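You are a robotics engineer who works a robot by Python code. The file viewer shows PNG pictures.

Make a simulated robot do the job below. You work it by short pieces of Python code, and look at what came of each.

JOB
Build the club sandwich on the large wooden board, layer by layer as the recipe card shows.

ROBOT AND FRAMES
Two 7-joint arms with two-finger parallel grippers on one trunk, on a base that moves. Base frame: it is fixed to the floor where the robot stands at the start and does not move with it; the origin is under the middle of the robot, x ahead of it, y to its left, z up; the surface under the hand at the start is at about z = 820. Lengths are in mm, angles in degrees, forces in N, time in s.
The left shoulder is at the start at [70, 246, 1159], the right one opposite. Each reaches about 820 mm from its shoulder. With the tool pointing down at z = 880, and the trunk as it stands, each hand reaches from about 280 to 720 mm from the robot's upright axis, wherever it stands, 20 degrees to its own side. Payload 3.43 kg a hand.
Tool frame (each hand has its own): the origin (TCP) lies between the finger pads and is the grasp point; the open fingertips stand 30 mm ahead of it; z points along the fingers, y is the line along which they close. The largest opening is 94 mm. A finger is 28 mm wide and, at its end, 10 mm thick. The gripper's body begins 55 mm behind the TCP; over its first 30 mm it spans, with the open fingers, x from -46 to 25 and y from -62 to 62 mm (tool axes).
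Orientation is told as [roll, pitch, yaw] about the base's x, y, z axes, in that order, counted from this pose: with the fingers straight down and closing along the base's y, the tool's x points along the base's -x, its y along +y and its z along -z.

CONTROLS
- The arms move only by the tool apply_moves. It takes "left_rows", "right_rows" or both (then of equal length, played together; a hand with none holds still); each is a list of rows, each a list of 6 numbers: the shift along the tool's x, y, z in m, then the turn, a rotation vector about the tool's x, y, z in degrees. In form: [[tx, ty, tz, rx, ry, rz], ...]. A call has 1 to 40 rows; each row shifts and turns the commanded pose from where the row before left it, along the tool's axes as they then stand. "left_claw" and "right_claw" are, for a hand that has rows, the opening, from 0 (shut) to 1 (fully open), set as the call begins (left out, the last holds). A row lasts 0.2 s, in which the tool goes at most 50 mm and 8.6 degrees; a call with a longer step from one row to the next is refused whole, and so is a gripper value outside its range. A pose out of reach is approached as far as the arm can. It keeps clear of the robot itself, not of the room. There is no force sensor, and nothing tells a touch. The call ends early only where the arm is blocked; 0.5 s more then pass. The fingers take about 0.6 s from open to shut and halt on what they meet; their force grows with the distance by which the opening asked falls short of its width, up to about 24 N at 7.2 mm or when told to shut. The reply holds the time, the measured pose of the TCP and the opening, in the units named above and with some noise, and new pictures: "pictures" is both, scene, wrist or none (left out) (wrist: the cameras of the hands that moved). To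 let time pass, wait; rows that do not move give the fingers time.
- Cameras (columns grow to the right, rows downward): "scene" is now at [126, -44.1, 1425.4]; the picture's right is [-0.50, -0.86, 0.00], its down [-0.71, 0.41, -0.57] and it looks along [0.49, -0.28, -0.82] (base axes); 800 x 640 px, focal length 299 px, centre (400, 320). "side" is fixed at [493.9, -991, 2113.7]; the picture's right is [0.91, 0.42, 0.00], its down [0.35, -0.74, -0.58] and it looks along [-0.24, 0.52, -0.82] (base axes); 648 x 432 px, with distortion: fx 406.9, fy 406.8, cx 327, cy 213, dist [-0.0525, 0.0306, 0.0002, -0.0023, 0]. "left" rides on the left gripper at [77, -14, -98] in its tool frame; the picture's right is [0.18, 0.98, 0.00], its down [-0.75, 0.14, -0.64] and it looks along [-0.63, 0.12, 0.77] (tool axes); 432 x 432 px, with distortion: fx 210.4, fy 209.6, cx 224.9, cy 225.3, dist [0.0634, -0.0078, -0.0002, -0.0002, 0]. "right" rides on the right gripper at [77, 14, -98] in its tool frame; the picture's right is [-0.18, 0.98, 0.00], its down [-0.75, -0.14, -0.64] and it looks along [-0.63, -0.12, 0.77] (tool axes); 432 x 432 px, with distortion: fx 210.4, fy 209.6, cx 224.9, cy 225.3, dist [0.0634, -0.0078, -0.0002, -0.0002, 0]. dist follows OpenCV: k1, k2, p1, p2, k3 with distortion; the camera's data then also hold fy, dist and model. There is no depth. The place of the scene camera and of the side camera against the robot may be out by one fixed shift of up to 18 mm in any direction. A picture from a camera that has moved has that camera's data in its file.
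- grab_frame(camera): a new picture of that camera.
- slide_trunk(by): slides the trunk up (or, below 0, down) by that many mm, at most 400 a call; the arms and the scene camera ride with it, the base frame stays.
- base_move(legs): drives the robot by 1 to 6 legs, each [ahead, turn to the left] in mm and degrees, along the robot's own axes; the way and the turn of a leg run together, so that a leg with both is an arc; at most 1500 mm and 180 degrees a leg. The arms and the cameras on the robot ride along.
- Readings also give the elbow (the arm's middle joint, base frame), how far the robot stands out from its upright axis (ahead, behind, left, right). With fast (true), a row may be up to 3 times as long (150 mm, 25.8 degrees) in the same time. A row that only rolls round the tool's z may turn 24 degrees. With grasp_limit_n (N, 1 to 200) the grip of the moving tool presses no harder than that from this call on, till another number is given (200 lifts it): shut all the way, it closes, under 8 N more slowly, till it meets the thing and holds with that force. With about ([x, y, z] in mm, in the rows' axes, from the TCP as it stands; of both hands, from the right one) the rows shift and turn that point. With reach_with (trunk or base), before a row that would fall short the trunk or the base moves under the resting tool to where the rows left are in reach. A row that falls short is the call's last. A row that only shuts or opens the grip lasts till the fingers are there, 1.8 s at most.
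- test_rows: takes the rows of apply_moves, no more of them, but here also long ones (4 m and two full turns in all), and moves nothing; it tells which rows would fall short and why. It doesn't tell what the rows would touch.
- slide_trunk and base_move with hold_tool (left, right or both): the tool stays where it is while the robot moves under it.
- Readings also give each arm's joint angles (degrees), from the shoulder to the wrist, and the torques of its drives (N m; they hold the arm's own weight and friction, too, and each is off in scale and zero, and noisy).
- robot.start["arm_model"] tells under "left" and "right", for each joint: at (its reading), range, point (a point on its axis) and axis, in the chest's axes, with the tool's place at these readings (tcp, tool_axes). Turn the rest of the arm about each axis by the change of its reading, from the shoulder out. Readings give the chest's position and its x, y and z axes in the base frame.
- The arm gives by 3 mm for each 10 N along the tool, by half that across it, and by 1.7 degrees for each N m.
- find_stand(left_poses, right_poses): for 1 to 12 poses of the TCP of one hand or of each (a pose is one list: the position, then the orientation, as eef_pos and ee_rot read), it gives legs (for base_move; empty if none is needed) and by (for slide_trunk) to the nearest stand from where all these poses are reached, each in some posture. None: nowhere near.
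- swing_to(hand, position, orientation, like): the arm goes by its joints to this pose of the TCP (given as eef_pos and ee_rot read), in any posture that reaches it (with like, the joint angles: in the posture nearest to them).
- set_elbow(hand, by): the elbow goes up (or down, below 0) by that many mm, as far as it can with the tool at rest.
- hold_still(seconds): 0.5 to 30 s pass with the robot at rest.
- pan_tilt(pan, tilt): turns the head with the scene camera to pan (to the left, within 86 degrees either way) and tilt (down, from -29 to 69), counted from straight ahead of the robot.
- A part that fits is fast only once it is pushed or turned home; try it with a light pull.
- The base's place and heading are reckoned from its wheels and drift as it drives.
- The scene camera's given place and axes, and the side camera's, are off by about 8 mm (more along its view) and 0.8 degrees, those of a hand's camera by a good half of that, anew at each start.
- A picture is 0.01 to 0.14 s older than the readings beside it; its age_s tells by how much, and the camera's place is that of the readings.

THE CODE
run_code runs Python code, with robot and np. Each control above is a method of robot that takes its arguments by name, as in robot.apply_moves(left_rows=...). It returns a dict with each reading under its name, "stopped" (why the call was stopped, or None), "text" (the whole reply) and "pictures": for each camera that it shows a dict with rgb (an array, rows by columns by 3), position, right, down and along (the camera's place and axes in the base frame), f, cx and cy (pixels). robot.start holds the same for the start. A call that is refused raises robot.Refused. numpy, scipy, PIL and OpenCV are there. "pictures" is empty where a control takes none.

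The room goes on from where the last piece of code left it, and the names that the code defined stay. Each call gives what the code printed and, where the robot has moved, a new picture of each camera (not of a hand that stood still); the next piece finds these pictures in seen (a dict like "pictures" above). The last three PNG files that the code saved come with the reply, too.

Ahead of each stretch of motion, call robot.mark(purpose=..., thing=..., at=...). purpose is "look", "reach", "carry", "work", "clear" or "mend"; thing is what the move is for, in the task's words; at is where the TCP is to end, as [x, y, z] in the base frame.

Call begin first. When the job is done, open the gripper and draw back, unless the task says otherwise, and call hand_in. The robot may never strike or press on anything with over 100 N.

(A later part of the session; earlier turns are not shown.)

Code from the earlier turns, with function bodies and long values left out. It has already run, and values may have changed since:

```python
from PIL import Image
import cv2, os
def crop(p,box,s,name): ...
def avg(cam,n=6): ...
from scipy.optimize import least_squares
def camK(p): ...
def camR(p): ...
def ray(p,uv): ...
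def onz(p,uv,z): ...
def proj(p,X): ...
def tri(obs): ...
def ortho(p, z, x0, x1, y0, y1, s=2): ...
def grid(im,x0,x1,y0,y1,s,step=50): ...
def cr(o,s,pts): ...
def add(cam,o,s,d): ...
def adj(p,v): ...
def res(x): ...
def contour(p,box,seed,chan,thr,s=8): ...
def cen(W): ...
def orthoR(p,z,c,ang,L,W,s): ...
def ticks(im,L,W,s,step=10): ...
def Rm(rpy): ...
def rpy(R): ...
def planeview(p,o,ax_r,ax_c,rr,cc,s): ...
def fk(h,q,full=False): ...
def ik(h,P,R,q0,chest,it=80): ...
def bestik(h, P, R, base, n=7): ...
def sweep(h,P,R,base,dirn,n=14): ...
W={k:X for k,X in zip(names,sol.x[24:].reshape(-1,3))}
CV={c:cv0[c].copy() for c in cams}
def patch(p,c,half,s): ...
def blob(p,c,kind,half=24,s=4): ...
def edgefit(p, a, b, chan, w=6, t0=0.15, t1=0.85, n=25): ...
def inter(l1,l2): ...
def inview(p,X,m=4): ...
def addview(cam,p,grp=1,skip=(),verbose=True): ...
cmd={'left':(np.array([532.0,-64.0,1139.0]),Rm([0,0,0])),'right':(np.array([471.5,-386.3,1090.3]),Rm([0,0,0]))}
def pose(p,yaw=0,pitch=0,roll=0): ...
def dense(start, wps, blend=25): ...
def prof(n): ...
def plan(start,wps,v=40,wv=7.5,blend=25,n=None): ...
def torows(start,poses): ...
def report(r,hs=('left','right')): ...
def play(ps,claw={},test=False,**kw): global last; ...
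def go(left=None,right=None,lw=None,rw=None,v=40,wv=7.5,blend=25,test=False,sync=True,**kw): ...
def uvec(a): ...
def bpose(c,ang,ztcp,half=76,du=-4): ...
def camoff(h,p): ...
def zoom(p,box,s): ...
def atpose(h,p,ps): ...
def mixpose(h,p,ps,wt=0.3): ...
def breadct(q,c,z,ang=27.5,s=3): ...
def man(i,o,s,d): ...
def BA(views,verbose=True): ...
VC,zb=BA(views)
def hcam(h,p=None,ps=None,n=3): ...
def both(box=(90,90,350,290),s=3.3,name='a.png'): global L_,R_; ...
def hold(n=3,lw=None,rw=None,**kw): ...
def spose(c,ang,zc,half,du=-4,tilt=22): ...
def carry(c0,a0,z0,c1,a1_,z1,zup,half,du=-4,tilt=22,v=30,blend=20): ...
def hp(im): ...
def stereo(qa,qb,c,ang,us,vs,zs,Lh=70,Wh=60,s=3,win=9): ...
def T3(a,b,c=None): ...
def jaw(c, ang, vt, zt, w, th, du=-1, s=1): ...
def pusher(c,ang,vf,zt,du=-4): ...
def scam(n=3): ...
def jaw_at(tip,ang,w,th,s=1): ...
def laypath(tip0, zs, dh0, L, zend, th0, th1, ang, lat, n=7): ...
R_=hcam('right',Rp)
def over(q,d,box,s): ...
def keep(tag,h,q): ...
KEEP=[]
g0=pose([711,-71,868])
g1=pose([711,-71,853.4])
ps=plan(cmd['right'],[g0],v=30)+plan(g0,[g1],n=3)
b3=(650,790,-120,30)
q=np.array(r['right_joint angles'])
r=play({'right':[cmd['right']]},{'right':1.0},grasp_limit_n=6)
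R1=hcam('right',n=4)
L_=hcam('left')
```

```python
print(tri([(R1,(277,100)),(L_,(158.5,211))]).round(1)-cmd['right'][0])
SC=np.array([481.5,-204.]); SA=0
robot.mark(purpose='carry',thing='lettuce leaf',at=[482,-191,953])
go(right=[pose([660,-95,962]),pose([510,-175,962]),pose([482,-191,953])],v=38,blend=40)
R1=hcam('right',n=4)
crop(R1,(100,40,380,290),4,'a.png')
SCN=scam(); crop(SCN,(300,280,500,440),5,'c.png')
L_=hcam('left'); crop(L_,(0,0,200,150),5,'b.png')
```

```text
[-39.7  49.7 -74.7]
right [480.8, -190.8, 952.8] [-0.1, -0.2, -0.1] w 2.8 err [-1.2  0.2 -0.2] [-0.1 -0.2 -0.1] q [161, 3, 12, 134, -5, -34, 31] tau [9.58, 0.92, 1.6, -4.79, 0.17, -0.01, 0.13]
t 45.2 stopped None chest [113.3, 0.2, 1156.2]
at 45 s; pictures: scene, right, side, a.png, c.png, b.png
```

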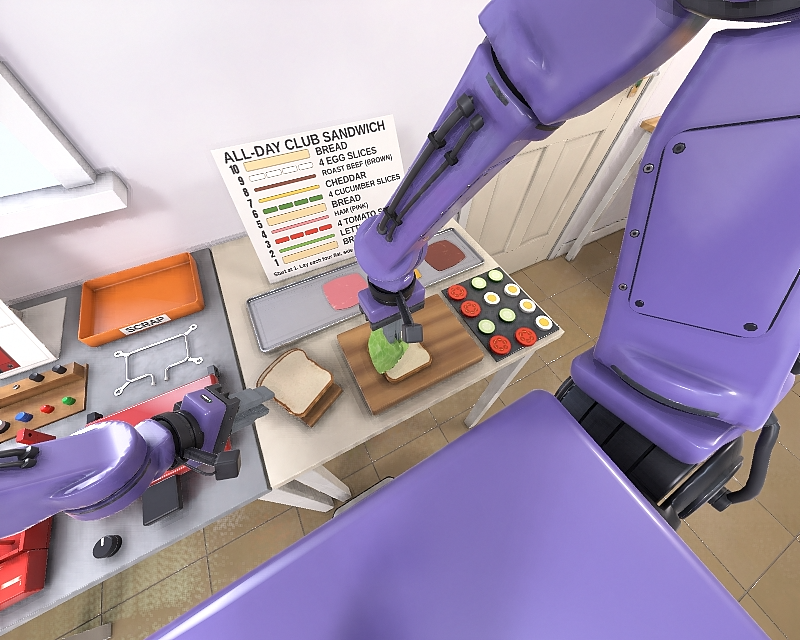

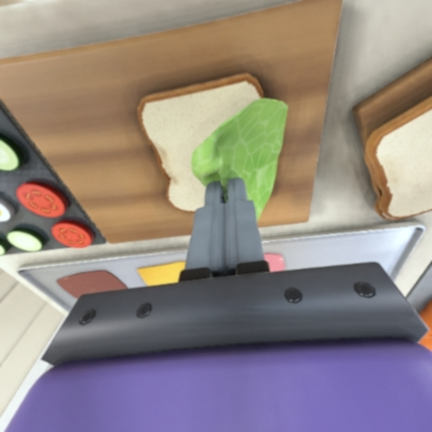

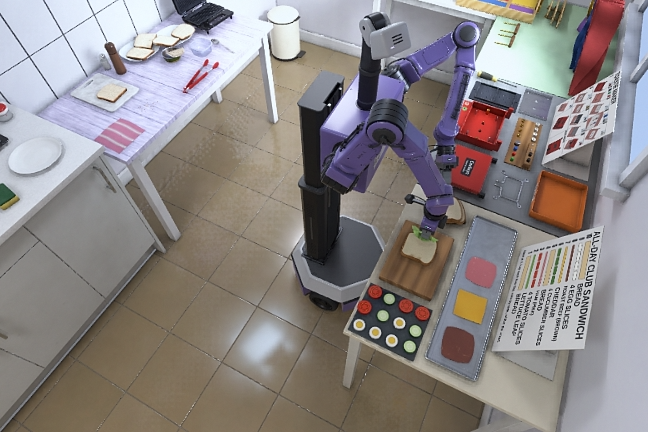

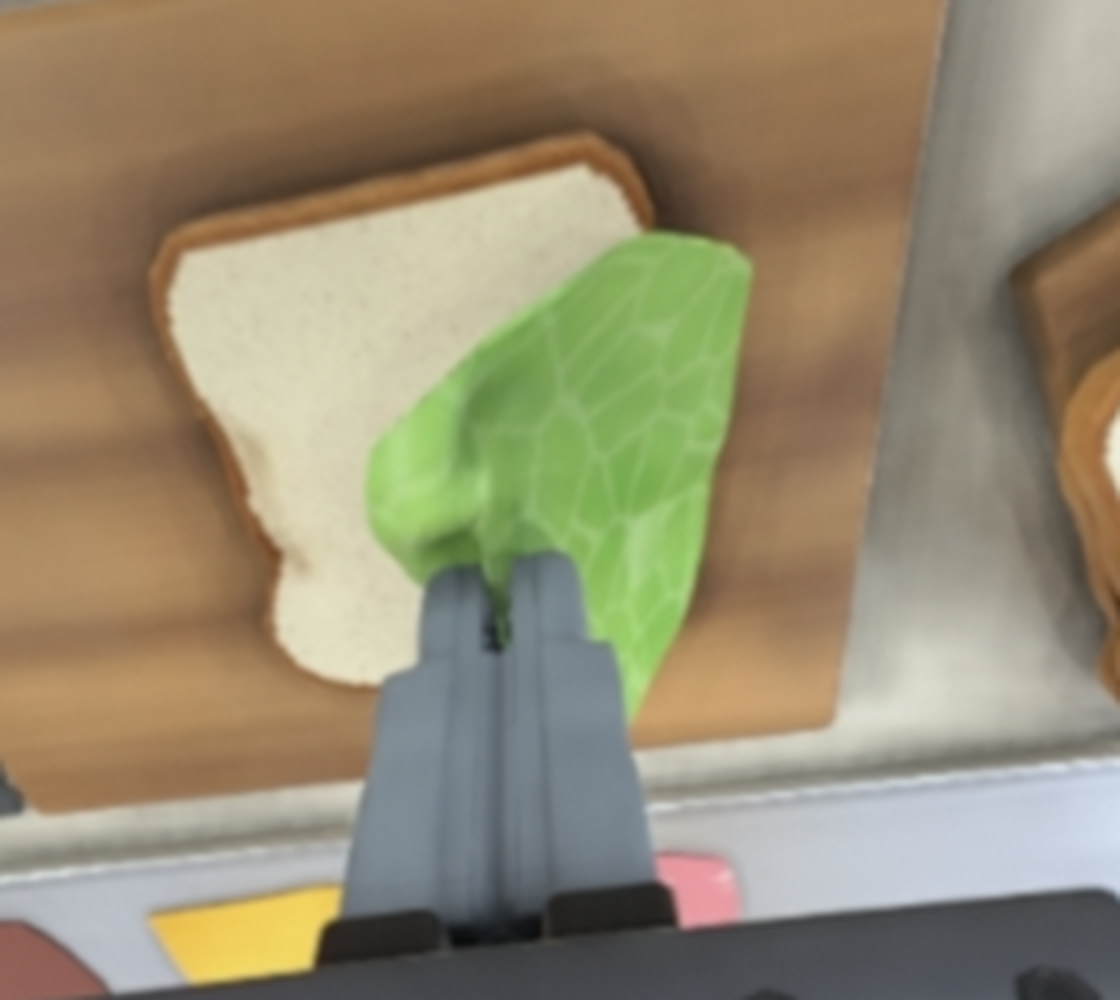

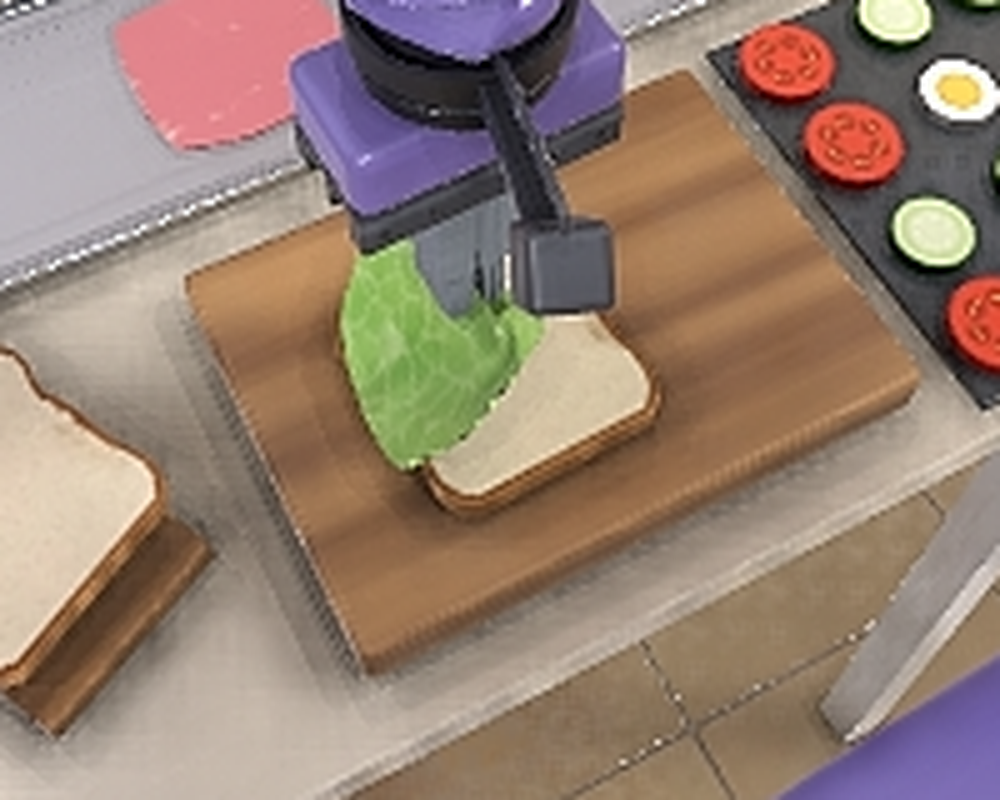

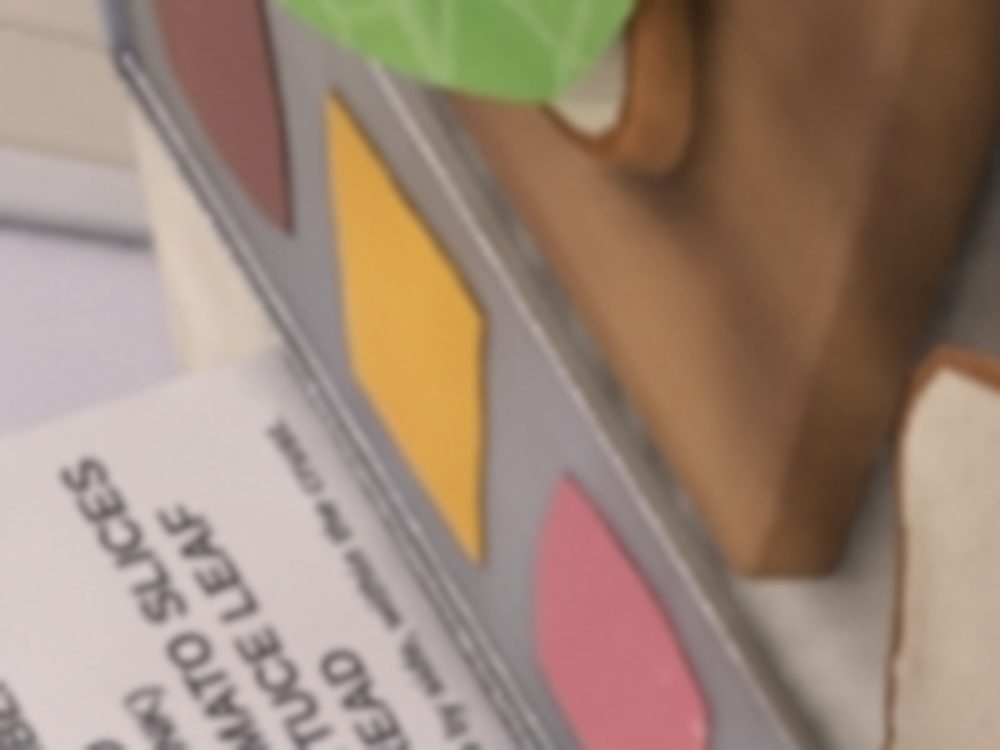

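```python
b4=(400,560,-285,-125)
im0=grid(ortho(R1,858.3,*b4,s=4),*b4,4,20); keep('bread1',  'right',R1)
robot.mark(purpose='carry',thing='lettuce leaf',at=[482,-214,895])
go(right=[pose([482,-204,936]),pose([482,-211,915]),pose([482,-214,895])],v=14,blend=10)
R1=hcam('right',n=4)
crop(R1,(100,40,380,290),4,'a.png')
Image.fromarray(np.hstack([im0,grid(ortho(R1,860,*b4,s=4),*b4,4,20)])).save('b.png')
```

```text
right [480.4, -213.8, 895.0] [0.0, 0.0, -0.1] w 2.8 err [-1.6  0.2  0. ] [ 0.   0.  -0.1] q [150, 2, 7, 133, -11, -22, 26] tau [9.83, 0.43, 0.95, -3.69, -0.03, 0.12, 0.07]
t 46.7 stopped None chest [113.1, 0.6, 1156.3]
at 47 s; pictures: scene, right, side, a.png, b.png
```

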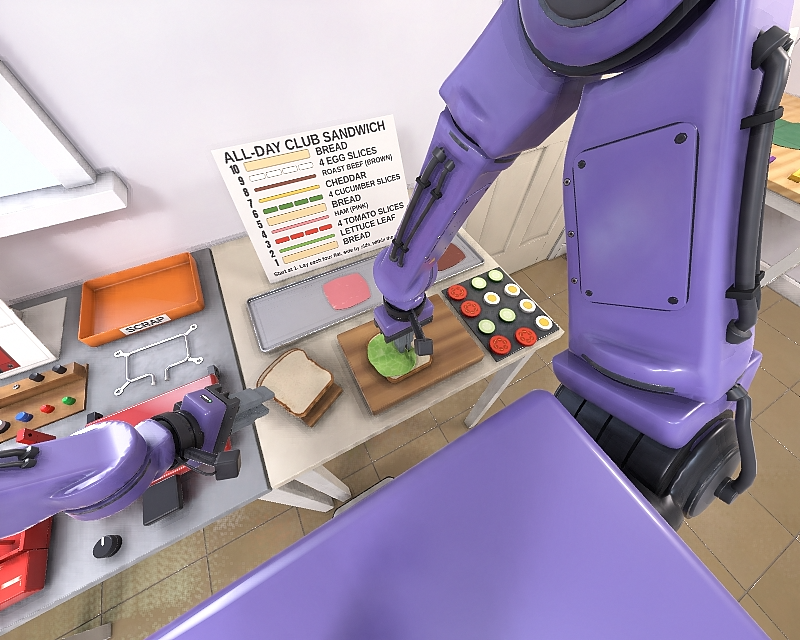

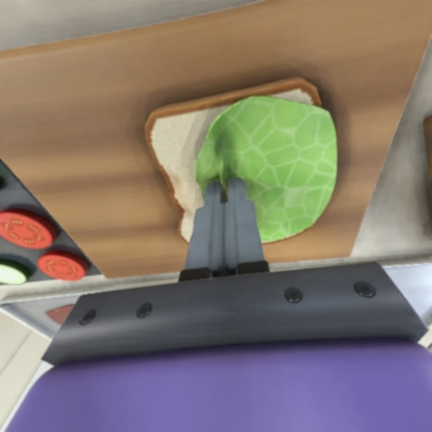

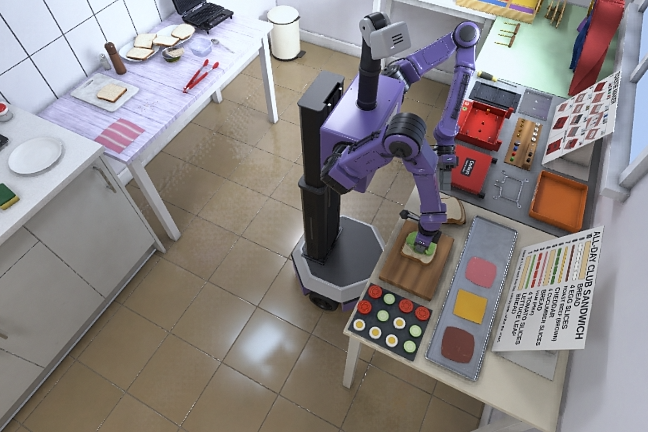

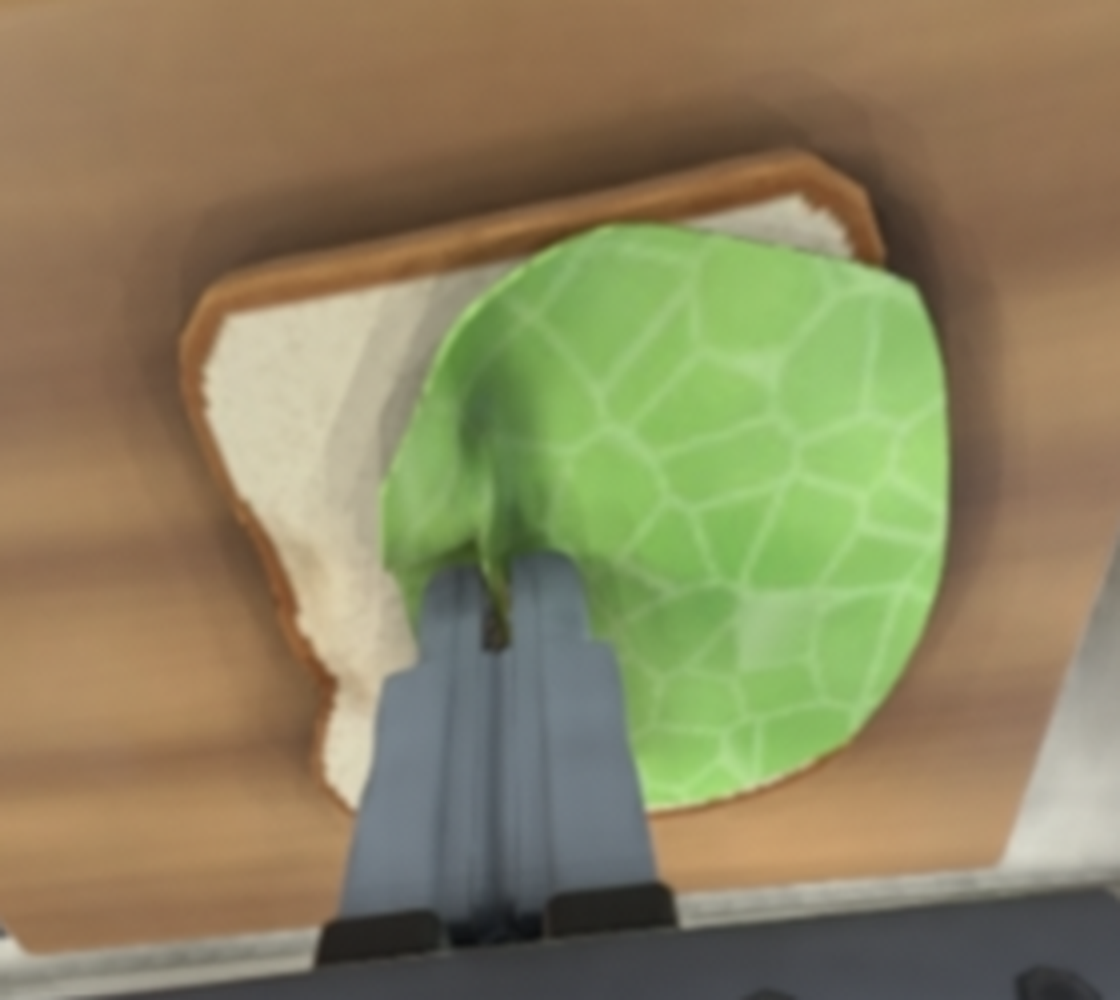

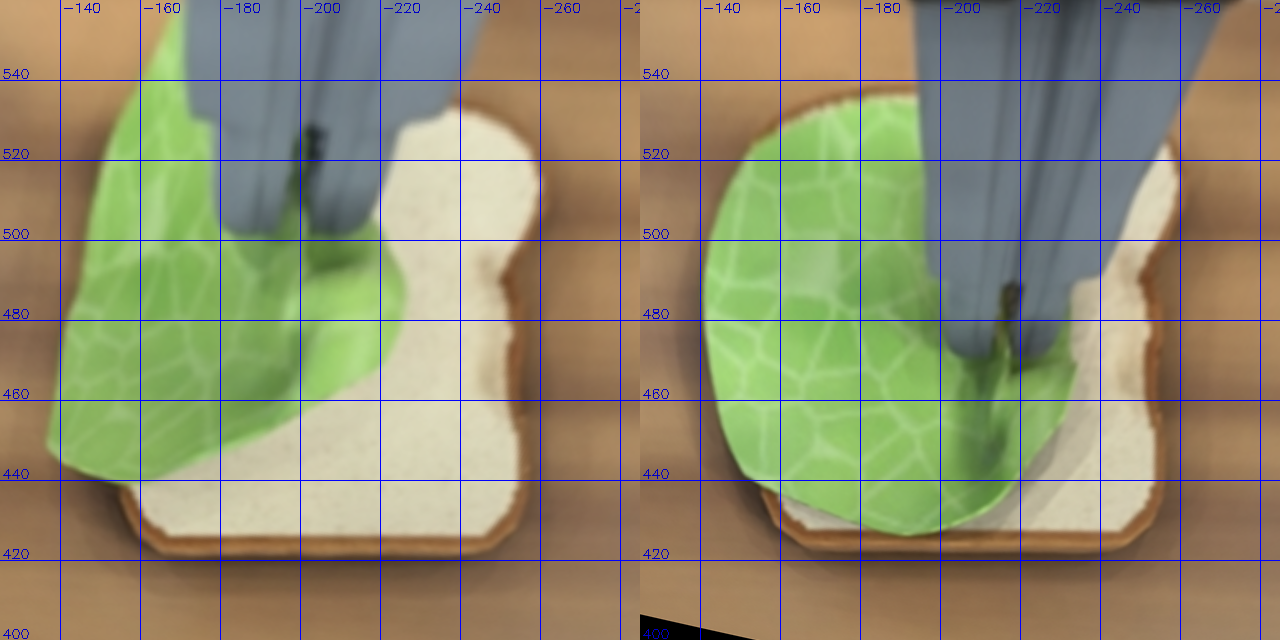

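```python
robot.mark(purpose='carry',thing='lettuce leaf',at=[482,-223,895])
go(right=[pose([482,-223,895])],v=7)
robot.mark(purpose='clear',thing='lettuce leaf',at=[478,-250,930])
play({'right':[pose([482,-229,895.5]),pose([482,-236,897]),pose([482,-240,904]),pose([481,-244,920]),pose([480,-248,935])]},{'right':34},grasp_limit_n=200)
R1=hcam('right',n=4)
crop(R1,(100,40,380,290),4,'a.png')
SCN=scam()
Image.fromarray(np.hstack([grid(ortho(q,860,*b4,s=4),*b4,4,20) for q in (R1,SCN)])).save('b.png')
```

```text
right [482.0, -222.7, 894.4] [0.0, -0.1, -0.1] w 2.8 err [ 0.   0.3 -0.6] [-0.  -0.1 -0.1] q [150, 3, 6, 133, -12, -22, 25] tau [9.37, 0.07, 0.74, -3.29, -0.05, 0.02, 0.06]
t 47.6 stopped None chest [113.1, 0.6, 1156.2]
right [479.8, -247.1, 935.2] [0.0, -0.1, -0.1] w 34.1 err [-0.2  0.9  0.2] [-0.  -0.1 -0.1] q [160, 8, 2, 135, -11, -30, 23] tau [9.64, -1.7, 2.1, -3.99, 0.18, -0.06, 0.14]
t 49.2 stopped None chest [113.6, 0.4, 1156.2]
at 49 s; pictures: scene, right, side, a.png, b.png
```

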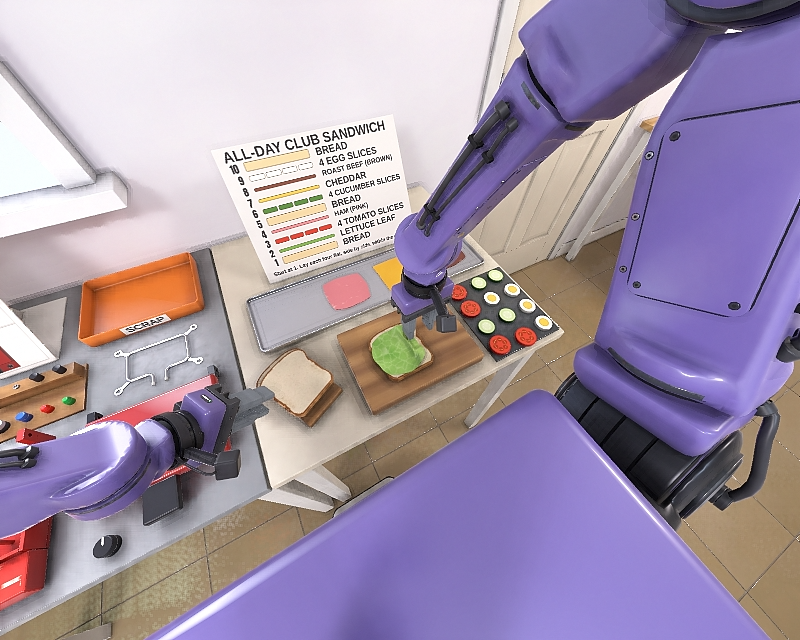

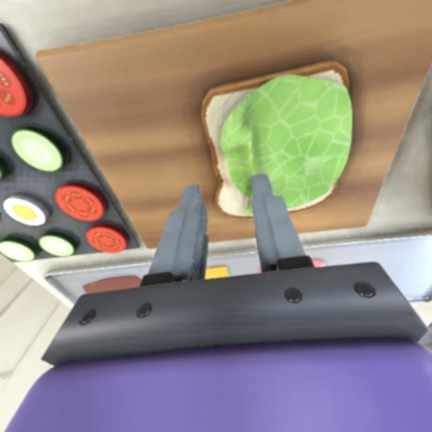

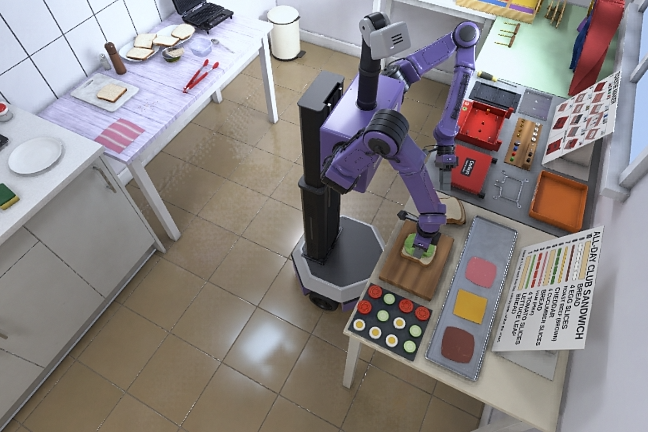

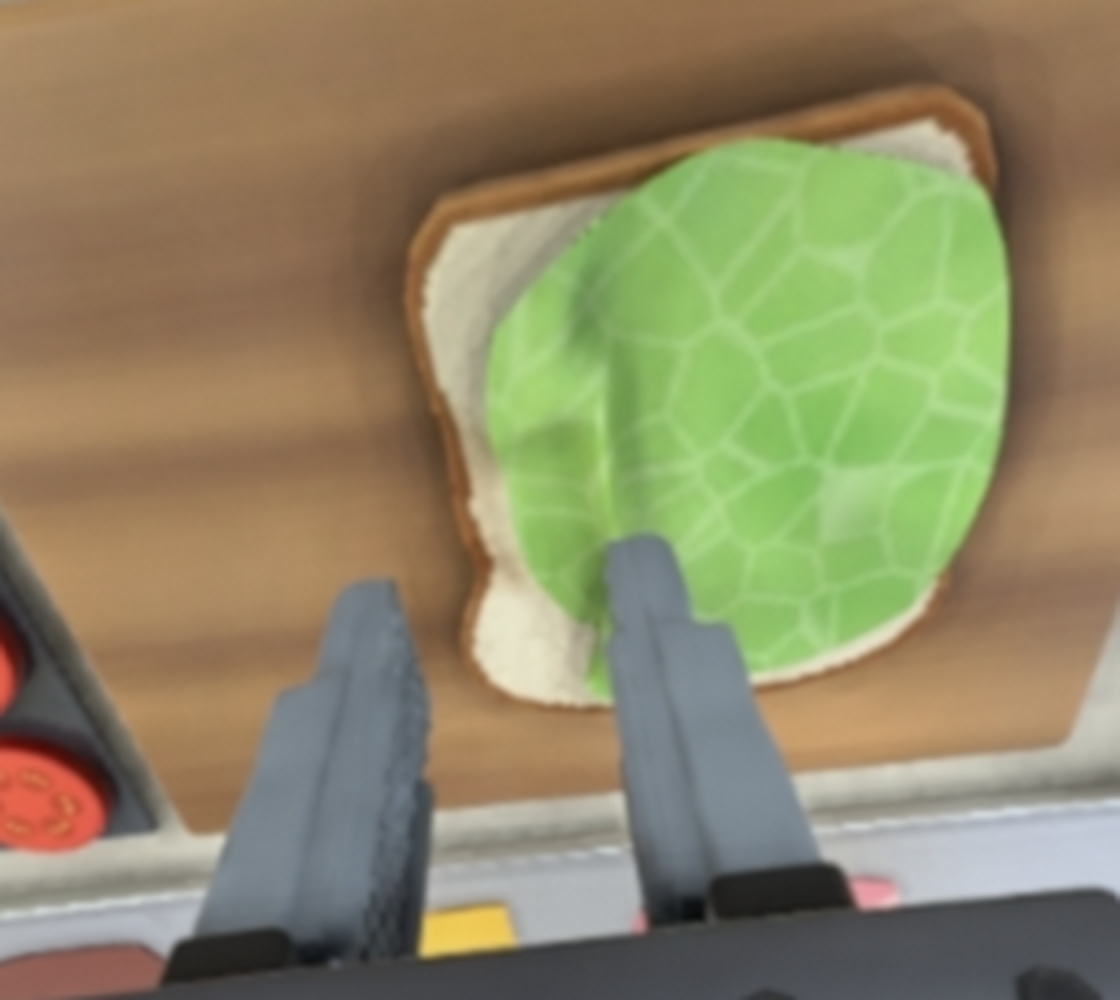

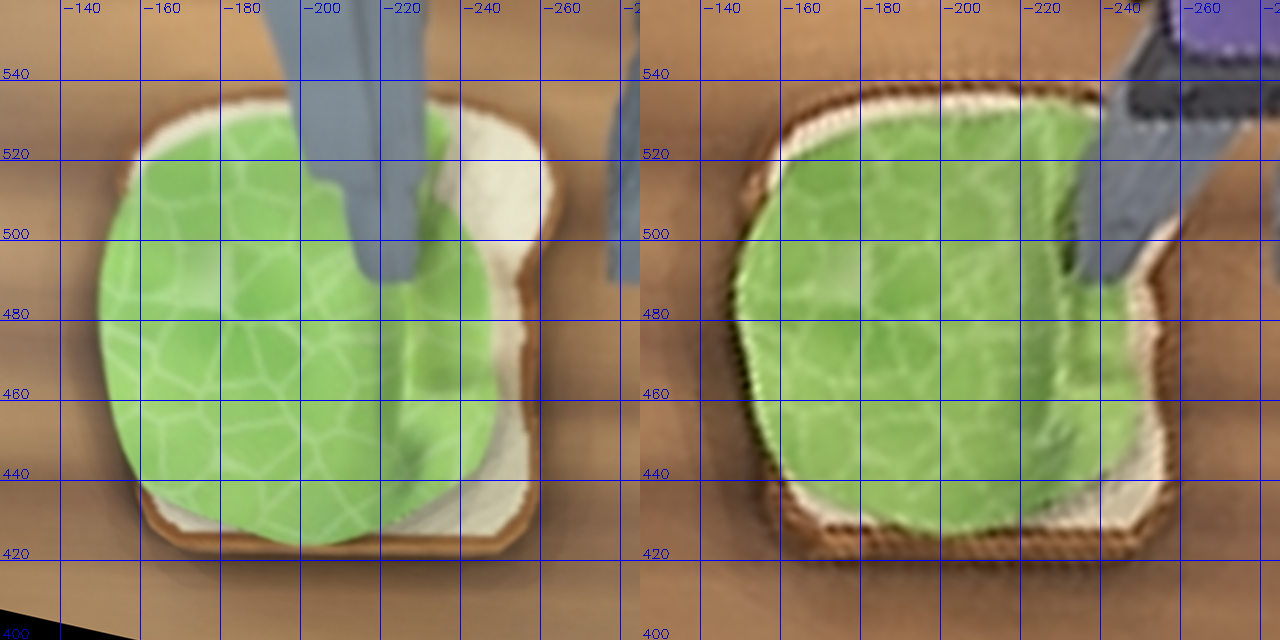

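```python
R1=hcam('right',n=8); SCN=scam(8); SD=adj(avg('side',8),CV['side']); L_=hcam('left',n=5)
keep('lett_placed','right',R1)
Image.fromarray(np.hstack([zoom(R1,(200,70,300,230),6),zoom(SCN,(385,318,440,385),14)[:960]]) if False else zoom(R1,(200,70,300,230),7)).save('a.png')
crop(SCN,(360,310,445,390),12,'b.png')
crop(SD,(392,225,447,275),18,'c.png')
stereo(R1,SCN,(481,-206),0,[40,25,10,-5,-20,-35],[40,20,0,-10,-18,-26,-34],np.arange(850,885,1.0),win=8)
```

```text
u 40 ['859(0.9)', '860(0.8)', '870(0.2)', '867(0.1)', '870(0.4)', '865(0.5)', '850(0.4)']
u 25 ['862(0.6)', '861(0.7)', '881(0.3)', '855(0.3)', '858(0.5)', '858(0.4)', '875(0.2)']
u 10 ['859(0.7)', '860(0.8)', '859(0.7)', '875(0.6)', '866(0.4)', '862(0.6)', '857(0.3)']
u -5 ['860(0.7)', '861(0.8)', '861(0.6)', '863(0.6)', '867(0.8)', '865(0.6)', '863(0.6)']
u -20 ['863(0.5)', '861(0.3)', '861(0.5)', '861(0.4)', '867(0.8)', '868(0.6)', '870(0.5)']
u -35 ['862(0.7)', '865(0.6)', '861(0.5)', '866(0.4)', '865(0.5)', '864(0.5)', '850(0.3)']
at 49 s; pictures: a.png, b.png, c.png
```

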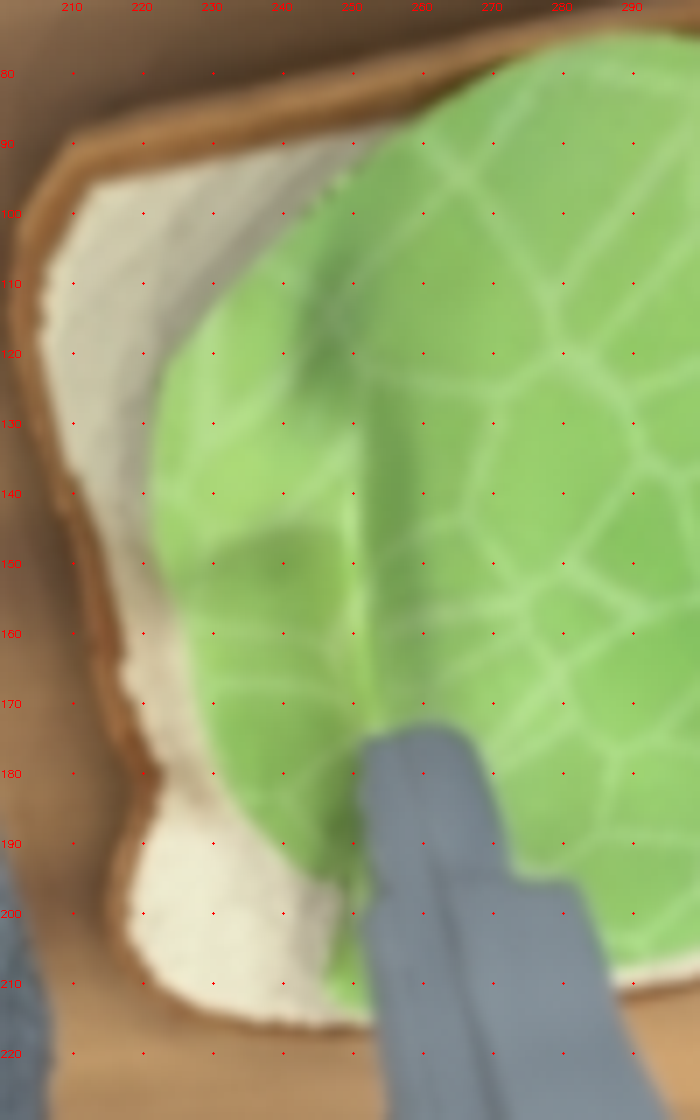

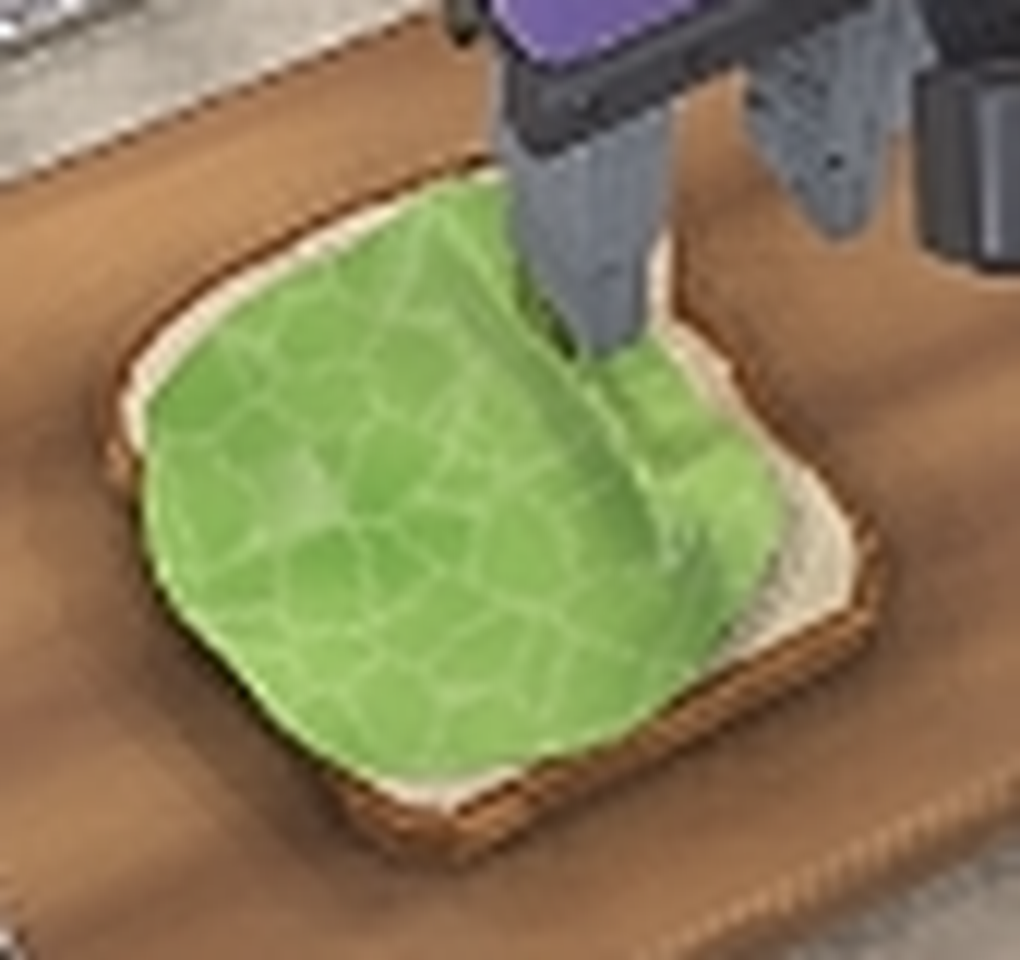

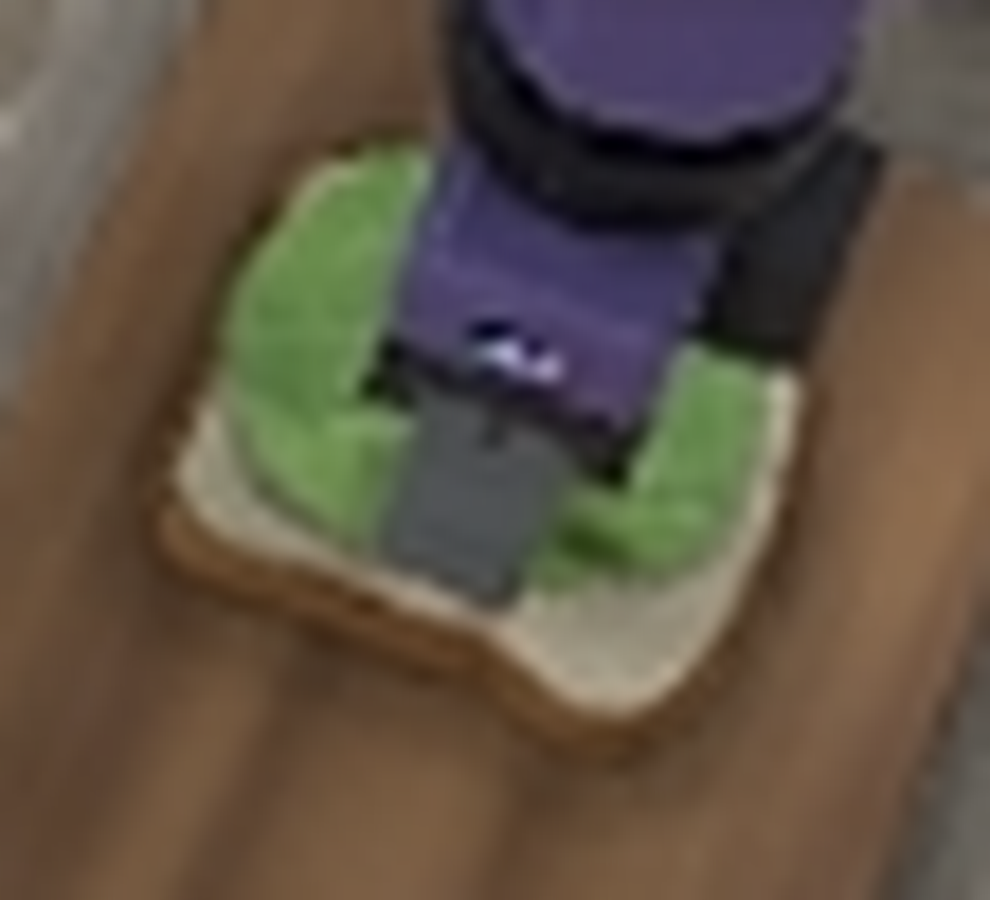

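```python
robot.mark(purpose='work',thing='lettuce leaf',at=[495,-229,891])
p0=pose([495,-224,905]); p1=pose([495,-223.5,891])
play({'right':plan(cmd['right'],[p0],v=22)+plan(p0,[p1],n=3)},{'right':23},grasp_limit_n=200)
R1=hcam('right',n=3); crop(R1,(140,60,380,260),4,'a.png')
play({'right':[pose([495,-227,891]),pose([495,-229.5,891])]},{'right':36})
R1=hcam('right',n=3); crop(R1,(140,60,380,260),4,'b.png')
```

```text
right [494.7, -223.7, 891.4] [-0.1, -0.1, -0.1] w 23.1 err [-0.3 -0.2  0.4] [-0.1 -0.1 -0.1] q [149, 3, 5, 130, -11, -23, 24] tau [9.35, -0.94, 1.65, -3.4, 0.06, 0.17, 0.07]
t 50.6 stopped None chest [113.2, 0.1, 1153.8]
right [496.2, -228.6, 890.3] [0.0, -0.1, -0.2] w 36.1 err [ 1.2  0.9 -0.7] [-0.  -0.1 -0.2] q [149, 4, 4, 130, -11, -23, 24] tau [9.9, -0.01, 0.76, -3.05, -0.08, 0.01, 0.07]
t 51.3 stopped None chest [113.7, 0.3, 1153.7]
at 51 s; pictures: scene, right, side, a.png, b.png
```

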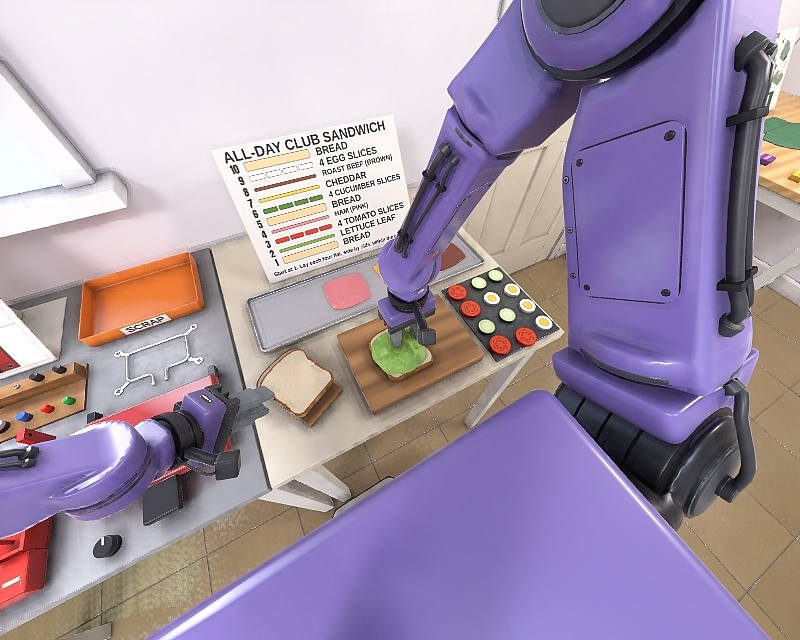

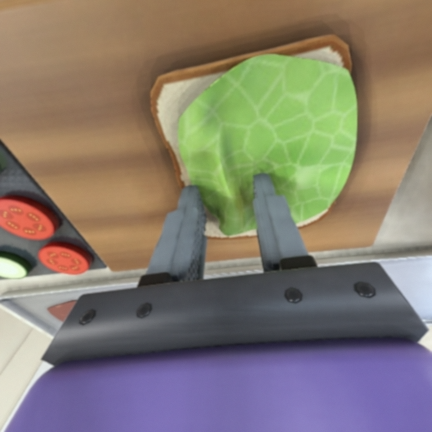

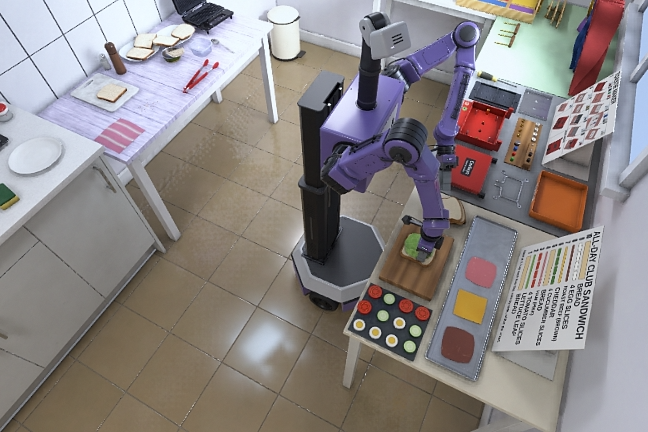

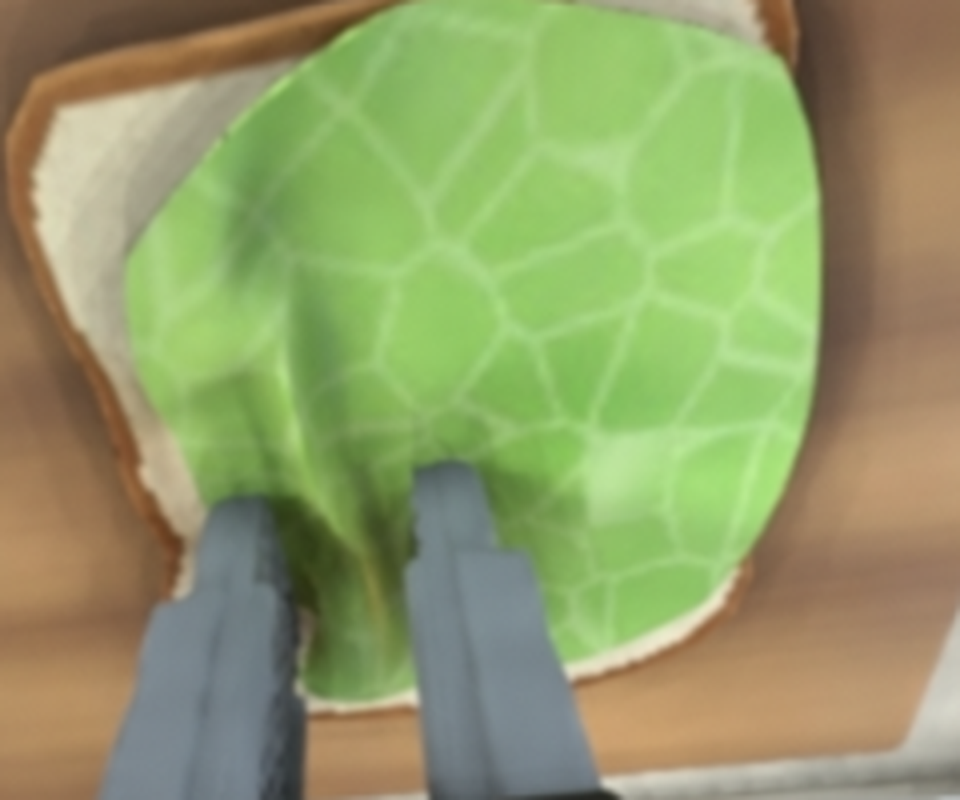

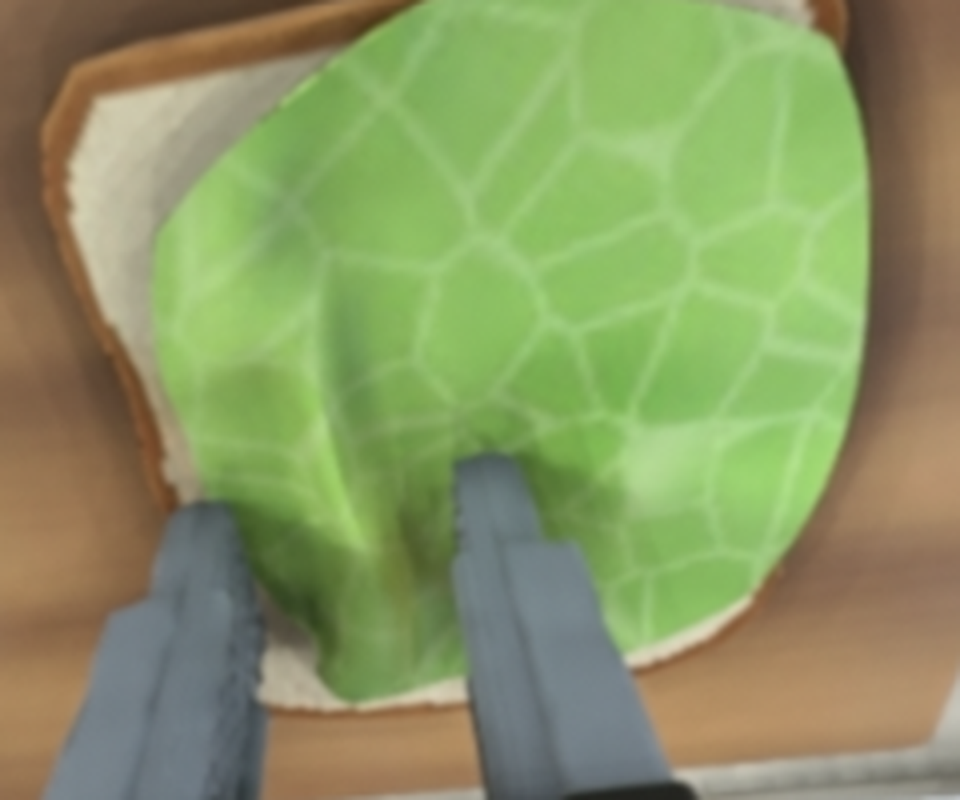

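```python
def discfit(q,c,kind,zt,th=8.5,half=40,s=4,show=False):
    im=orthoR(q,zt,c,0,half,half,s).astype(np.float32); n=im.shape[0]//2
    if kind=='t': f=im[...,0]-np.maximum(im[...,1],im[...,2])
    elif kind=='c': f=im[...,0]
    else: f=im[...,2] if kind=='w' else (im[...,0]+im[...,1])/2-im[...,2]
    f=cv2.GaussianBlur(f,(0,0),1.5); r0={'t':24.5,'c':17.5,'e':10.5,'w':20}[kind]
    P=[]
    for a in np.radians(np.arange(0,360,6)):
        rs=np.arange(r0-7,r0+9,0.2)
        pr_=cv2.remap(f,(n-rs*np.sin(a)*s).astype(np.float32)[None],(n-rs*np.cos(a)*s).astype(np.float32)[None],cv2.INTER_LINEAR)[0]
        g=-np.gradient(pr_); k=g.argmax()
        if 2<k<len(rs)-3 and g[k]>1.0: P.append(np.array(c[:2])+rs[k]*np.array([np.cos(a),np.sin(a)]))
    P=np.array(P); o=np.array(q['position']); k=th/(o[2]-zt+th) if kind in 'tw' else 0
    def res(x):
        c2=x[:2]+(o[:2]-x[:2])*k; d=c2-x[:2]
        t=np.clip((P-x[:2])@d/(d@d+1e-9),0,1)
        return np.linalg.norm(P-x[:2]-t[:,None]*d,axis=1)-x[2]*(1-k*t)
    so=least_squares(res,[c[0],c[1],r0],loss='cauchy',f_scale=0.4)
    return so.x,np.median(abs(so.fun)),len(P)
T0=dict(t1=(393.5,-413),t2=(382,-478.5),t3=(505.5,-417.5),t4=(561.5,-419.5))
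for k,c in T0.items():
    for j in (3,4,6,8,1):
        if inview(VC[j],np.r_[c,832],30):
            x,e,n=discfit(VC[j],c,'t',831.8); print(k,j,x.round(1),round(e,2),n)
for k in ['c1','e4']:
    for j in (6,8):
        x,e,n=discfit(VC[j],W[k],'c' if k[0]=='c' else 'w',831.8); print(k,j,x.round(1),round(e,2),n)
b5=(340,610,-590,-350)
Image.fromarray(np.hstack([grid(ortho(VC[j],831.8,*b5,s=3.4),*b5,3.4,20) for j in (6,8)])).save('a.png')
```

```text
t1 3 [ 394.9 -413.8   23.8] 0.33 60
t1 4 [ 394.5 -414.9   22.6] 0.66 60
t1 6 [ 394.3 -413.6   23.7] 0.18 60
t1 1 [ 393.6 -412.4   22.5] 0.76 60
t2 3 [ 382.4 -479.1   23.6] 0.43 60
t2 4 [ 382.3 -480.4   22.4] 0.61 60
t2 6 [ 381.9 -479.    23.3] 0.22 60
t2 1 [ 381.2 -477.6   23.3] 0.95 60
t3 3 [ 506.5 -418.3   23.8] 0.5 60
t3 4 [ 506.9 -419.2   22.1] 0.67 60
t3 6 [ 506.2 -418.    23.7] 0.35 60
t3 8 [ 505.8 -418.5   23.1] 0.29 60
t3 1 [ 505.5 -416.6   23. ] 1.16 60
t4 3 [ 563.4 -420.7   23.1] 0.92 60
t4 4 [ 563.8 -421.9   22.4] 0.81 60
t4 6 [ 562.5 -420.4   23.5] 0.45 60
t4 8 [ 562.6 -420.7   23. ] 0.31 60
t4 1 [ 562.7 -419.5   22.8] 0.62 60
c1 6 [ 446.5 -418.    18.8] 0.16 60
c1 8 [ 446.4 -417.9   18.5] 0.1 60
e4 6 [ 505.8 -483.4   18.4] 0.46 60
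e4 8 [ 505.1 -482.9   18.6] 0.3 60
at 51 s; pictures: a.png
```

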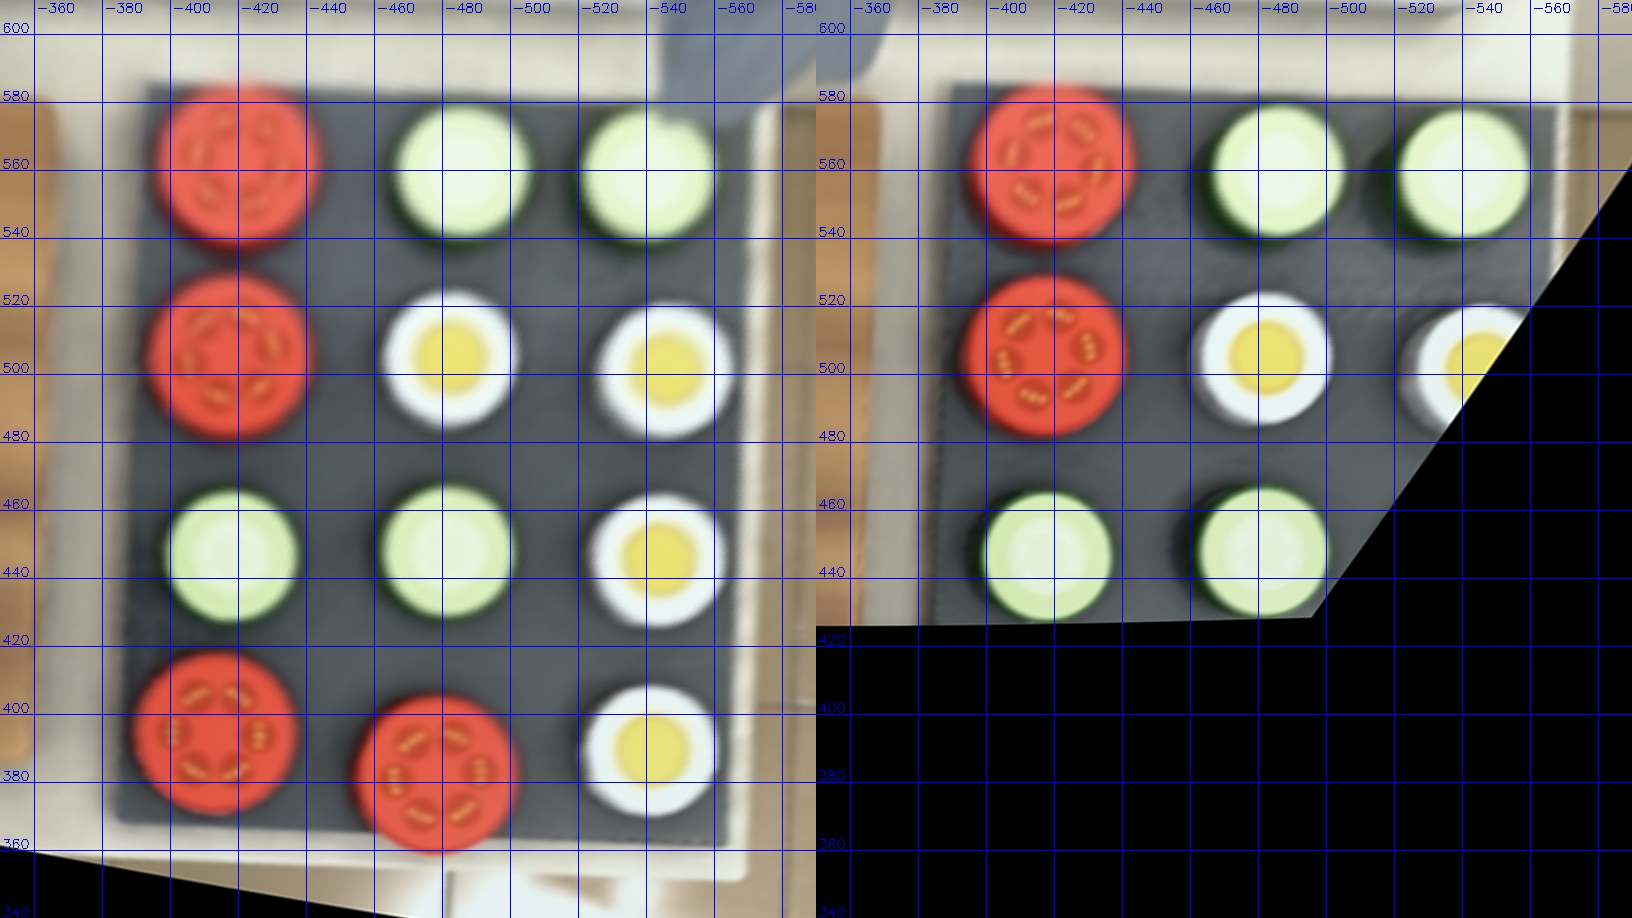

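```python
TP=dict(t1=(394.3,-413.6),t2=(382,-479),t3=(506,-418.2),t4=(562.6,-420.5))
robot.mark(purpose='reach',thing='tomato slice',at=[563,-420,857])
c=TP['t4']
go(right=[pose([495,-231,905]),pose([500,-260,925])],v=25,blend=10)
R1=hcam('right',n=3); keep('lett_flat','right',R1)
im0=grid(ortho(R1,860,*b4,s=4),*b4,4,20)
go(right=[pose([c[0]-4,c[1]+12,925]),pose([c[0],c[1],880])],rw=56,blend=30)
R1=hcam('right',n=3); keep('t4_above','right',R1)
print(discfit(R1,c,'t',831.8),discfit(R1,TP['t3'],'t',831.8),discfit(R1,W['c3'],'c',831.8),W['c3'])
crop(R1,(60,20,380,290),3,'a.png')
SCN=scam(5); SD=adj(avg('side',5),CV['side'])
Image.fromarray(np.hstack([im0]+[grid(ortho(q,860,*b4,s=4),*b4,4,20) for q in (SCN,SD)])).save('b.png')
```

```text
right [499.2, -260.4, 924.3] [0.0, -0.1, -0.1] w 36.1 err [-0.8 -0.4 -0.7] [-0.  -0.1 -0.1] q [156, 9, 0, 130, -11, -30, 21] tau [9.54, -2.22, 2.54, -4.5, 0.15, -0.01, 0.13]
t 52.2 stopped None chest [113.8, 1.5, 1154.3]
right [562.0, -420.8, 878.8] [0.0, 0.0, -0.1] w 56.2 err [-0.6 -0.3 -1.2] [ 0.   0.  -0.1] q [142, 29, -12, 106, -17, -38, 5] tau [11.95, -7.34, 3.59, -4.9, 0.08, 0.16, 0.11]
t 54.2 stopped None chest [113.3, 1.3, 1154.4]
(array([ 564.50061285, -420.09525478,   23.31239528]), np.float64(0.26992216478011777), 60) (array([ 506.59910171, -417.60400459,   23.88447905]), np.float64(0.1421834029820257), 60) (array([ 561.68909156, -487.1814009 ,   18.66652529]), np.float64(0.18362677639639102), 60) [ 559.91220471 -486.24464811  831.7815812 ]
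at 54 s; pictures: scene, right, side, a.png, b.png
```

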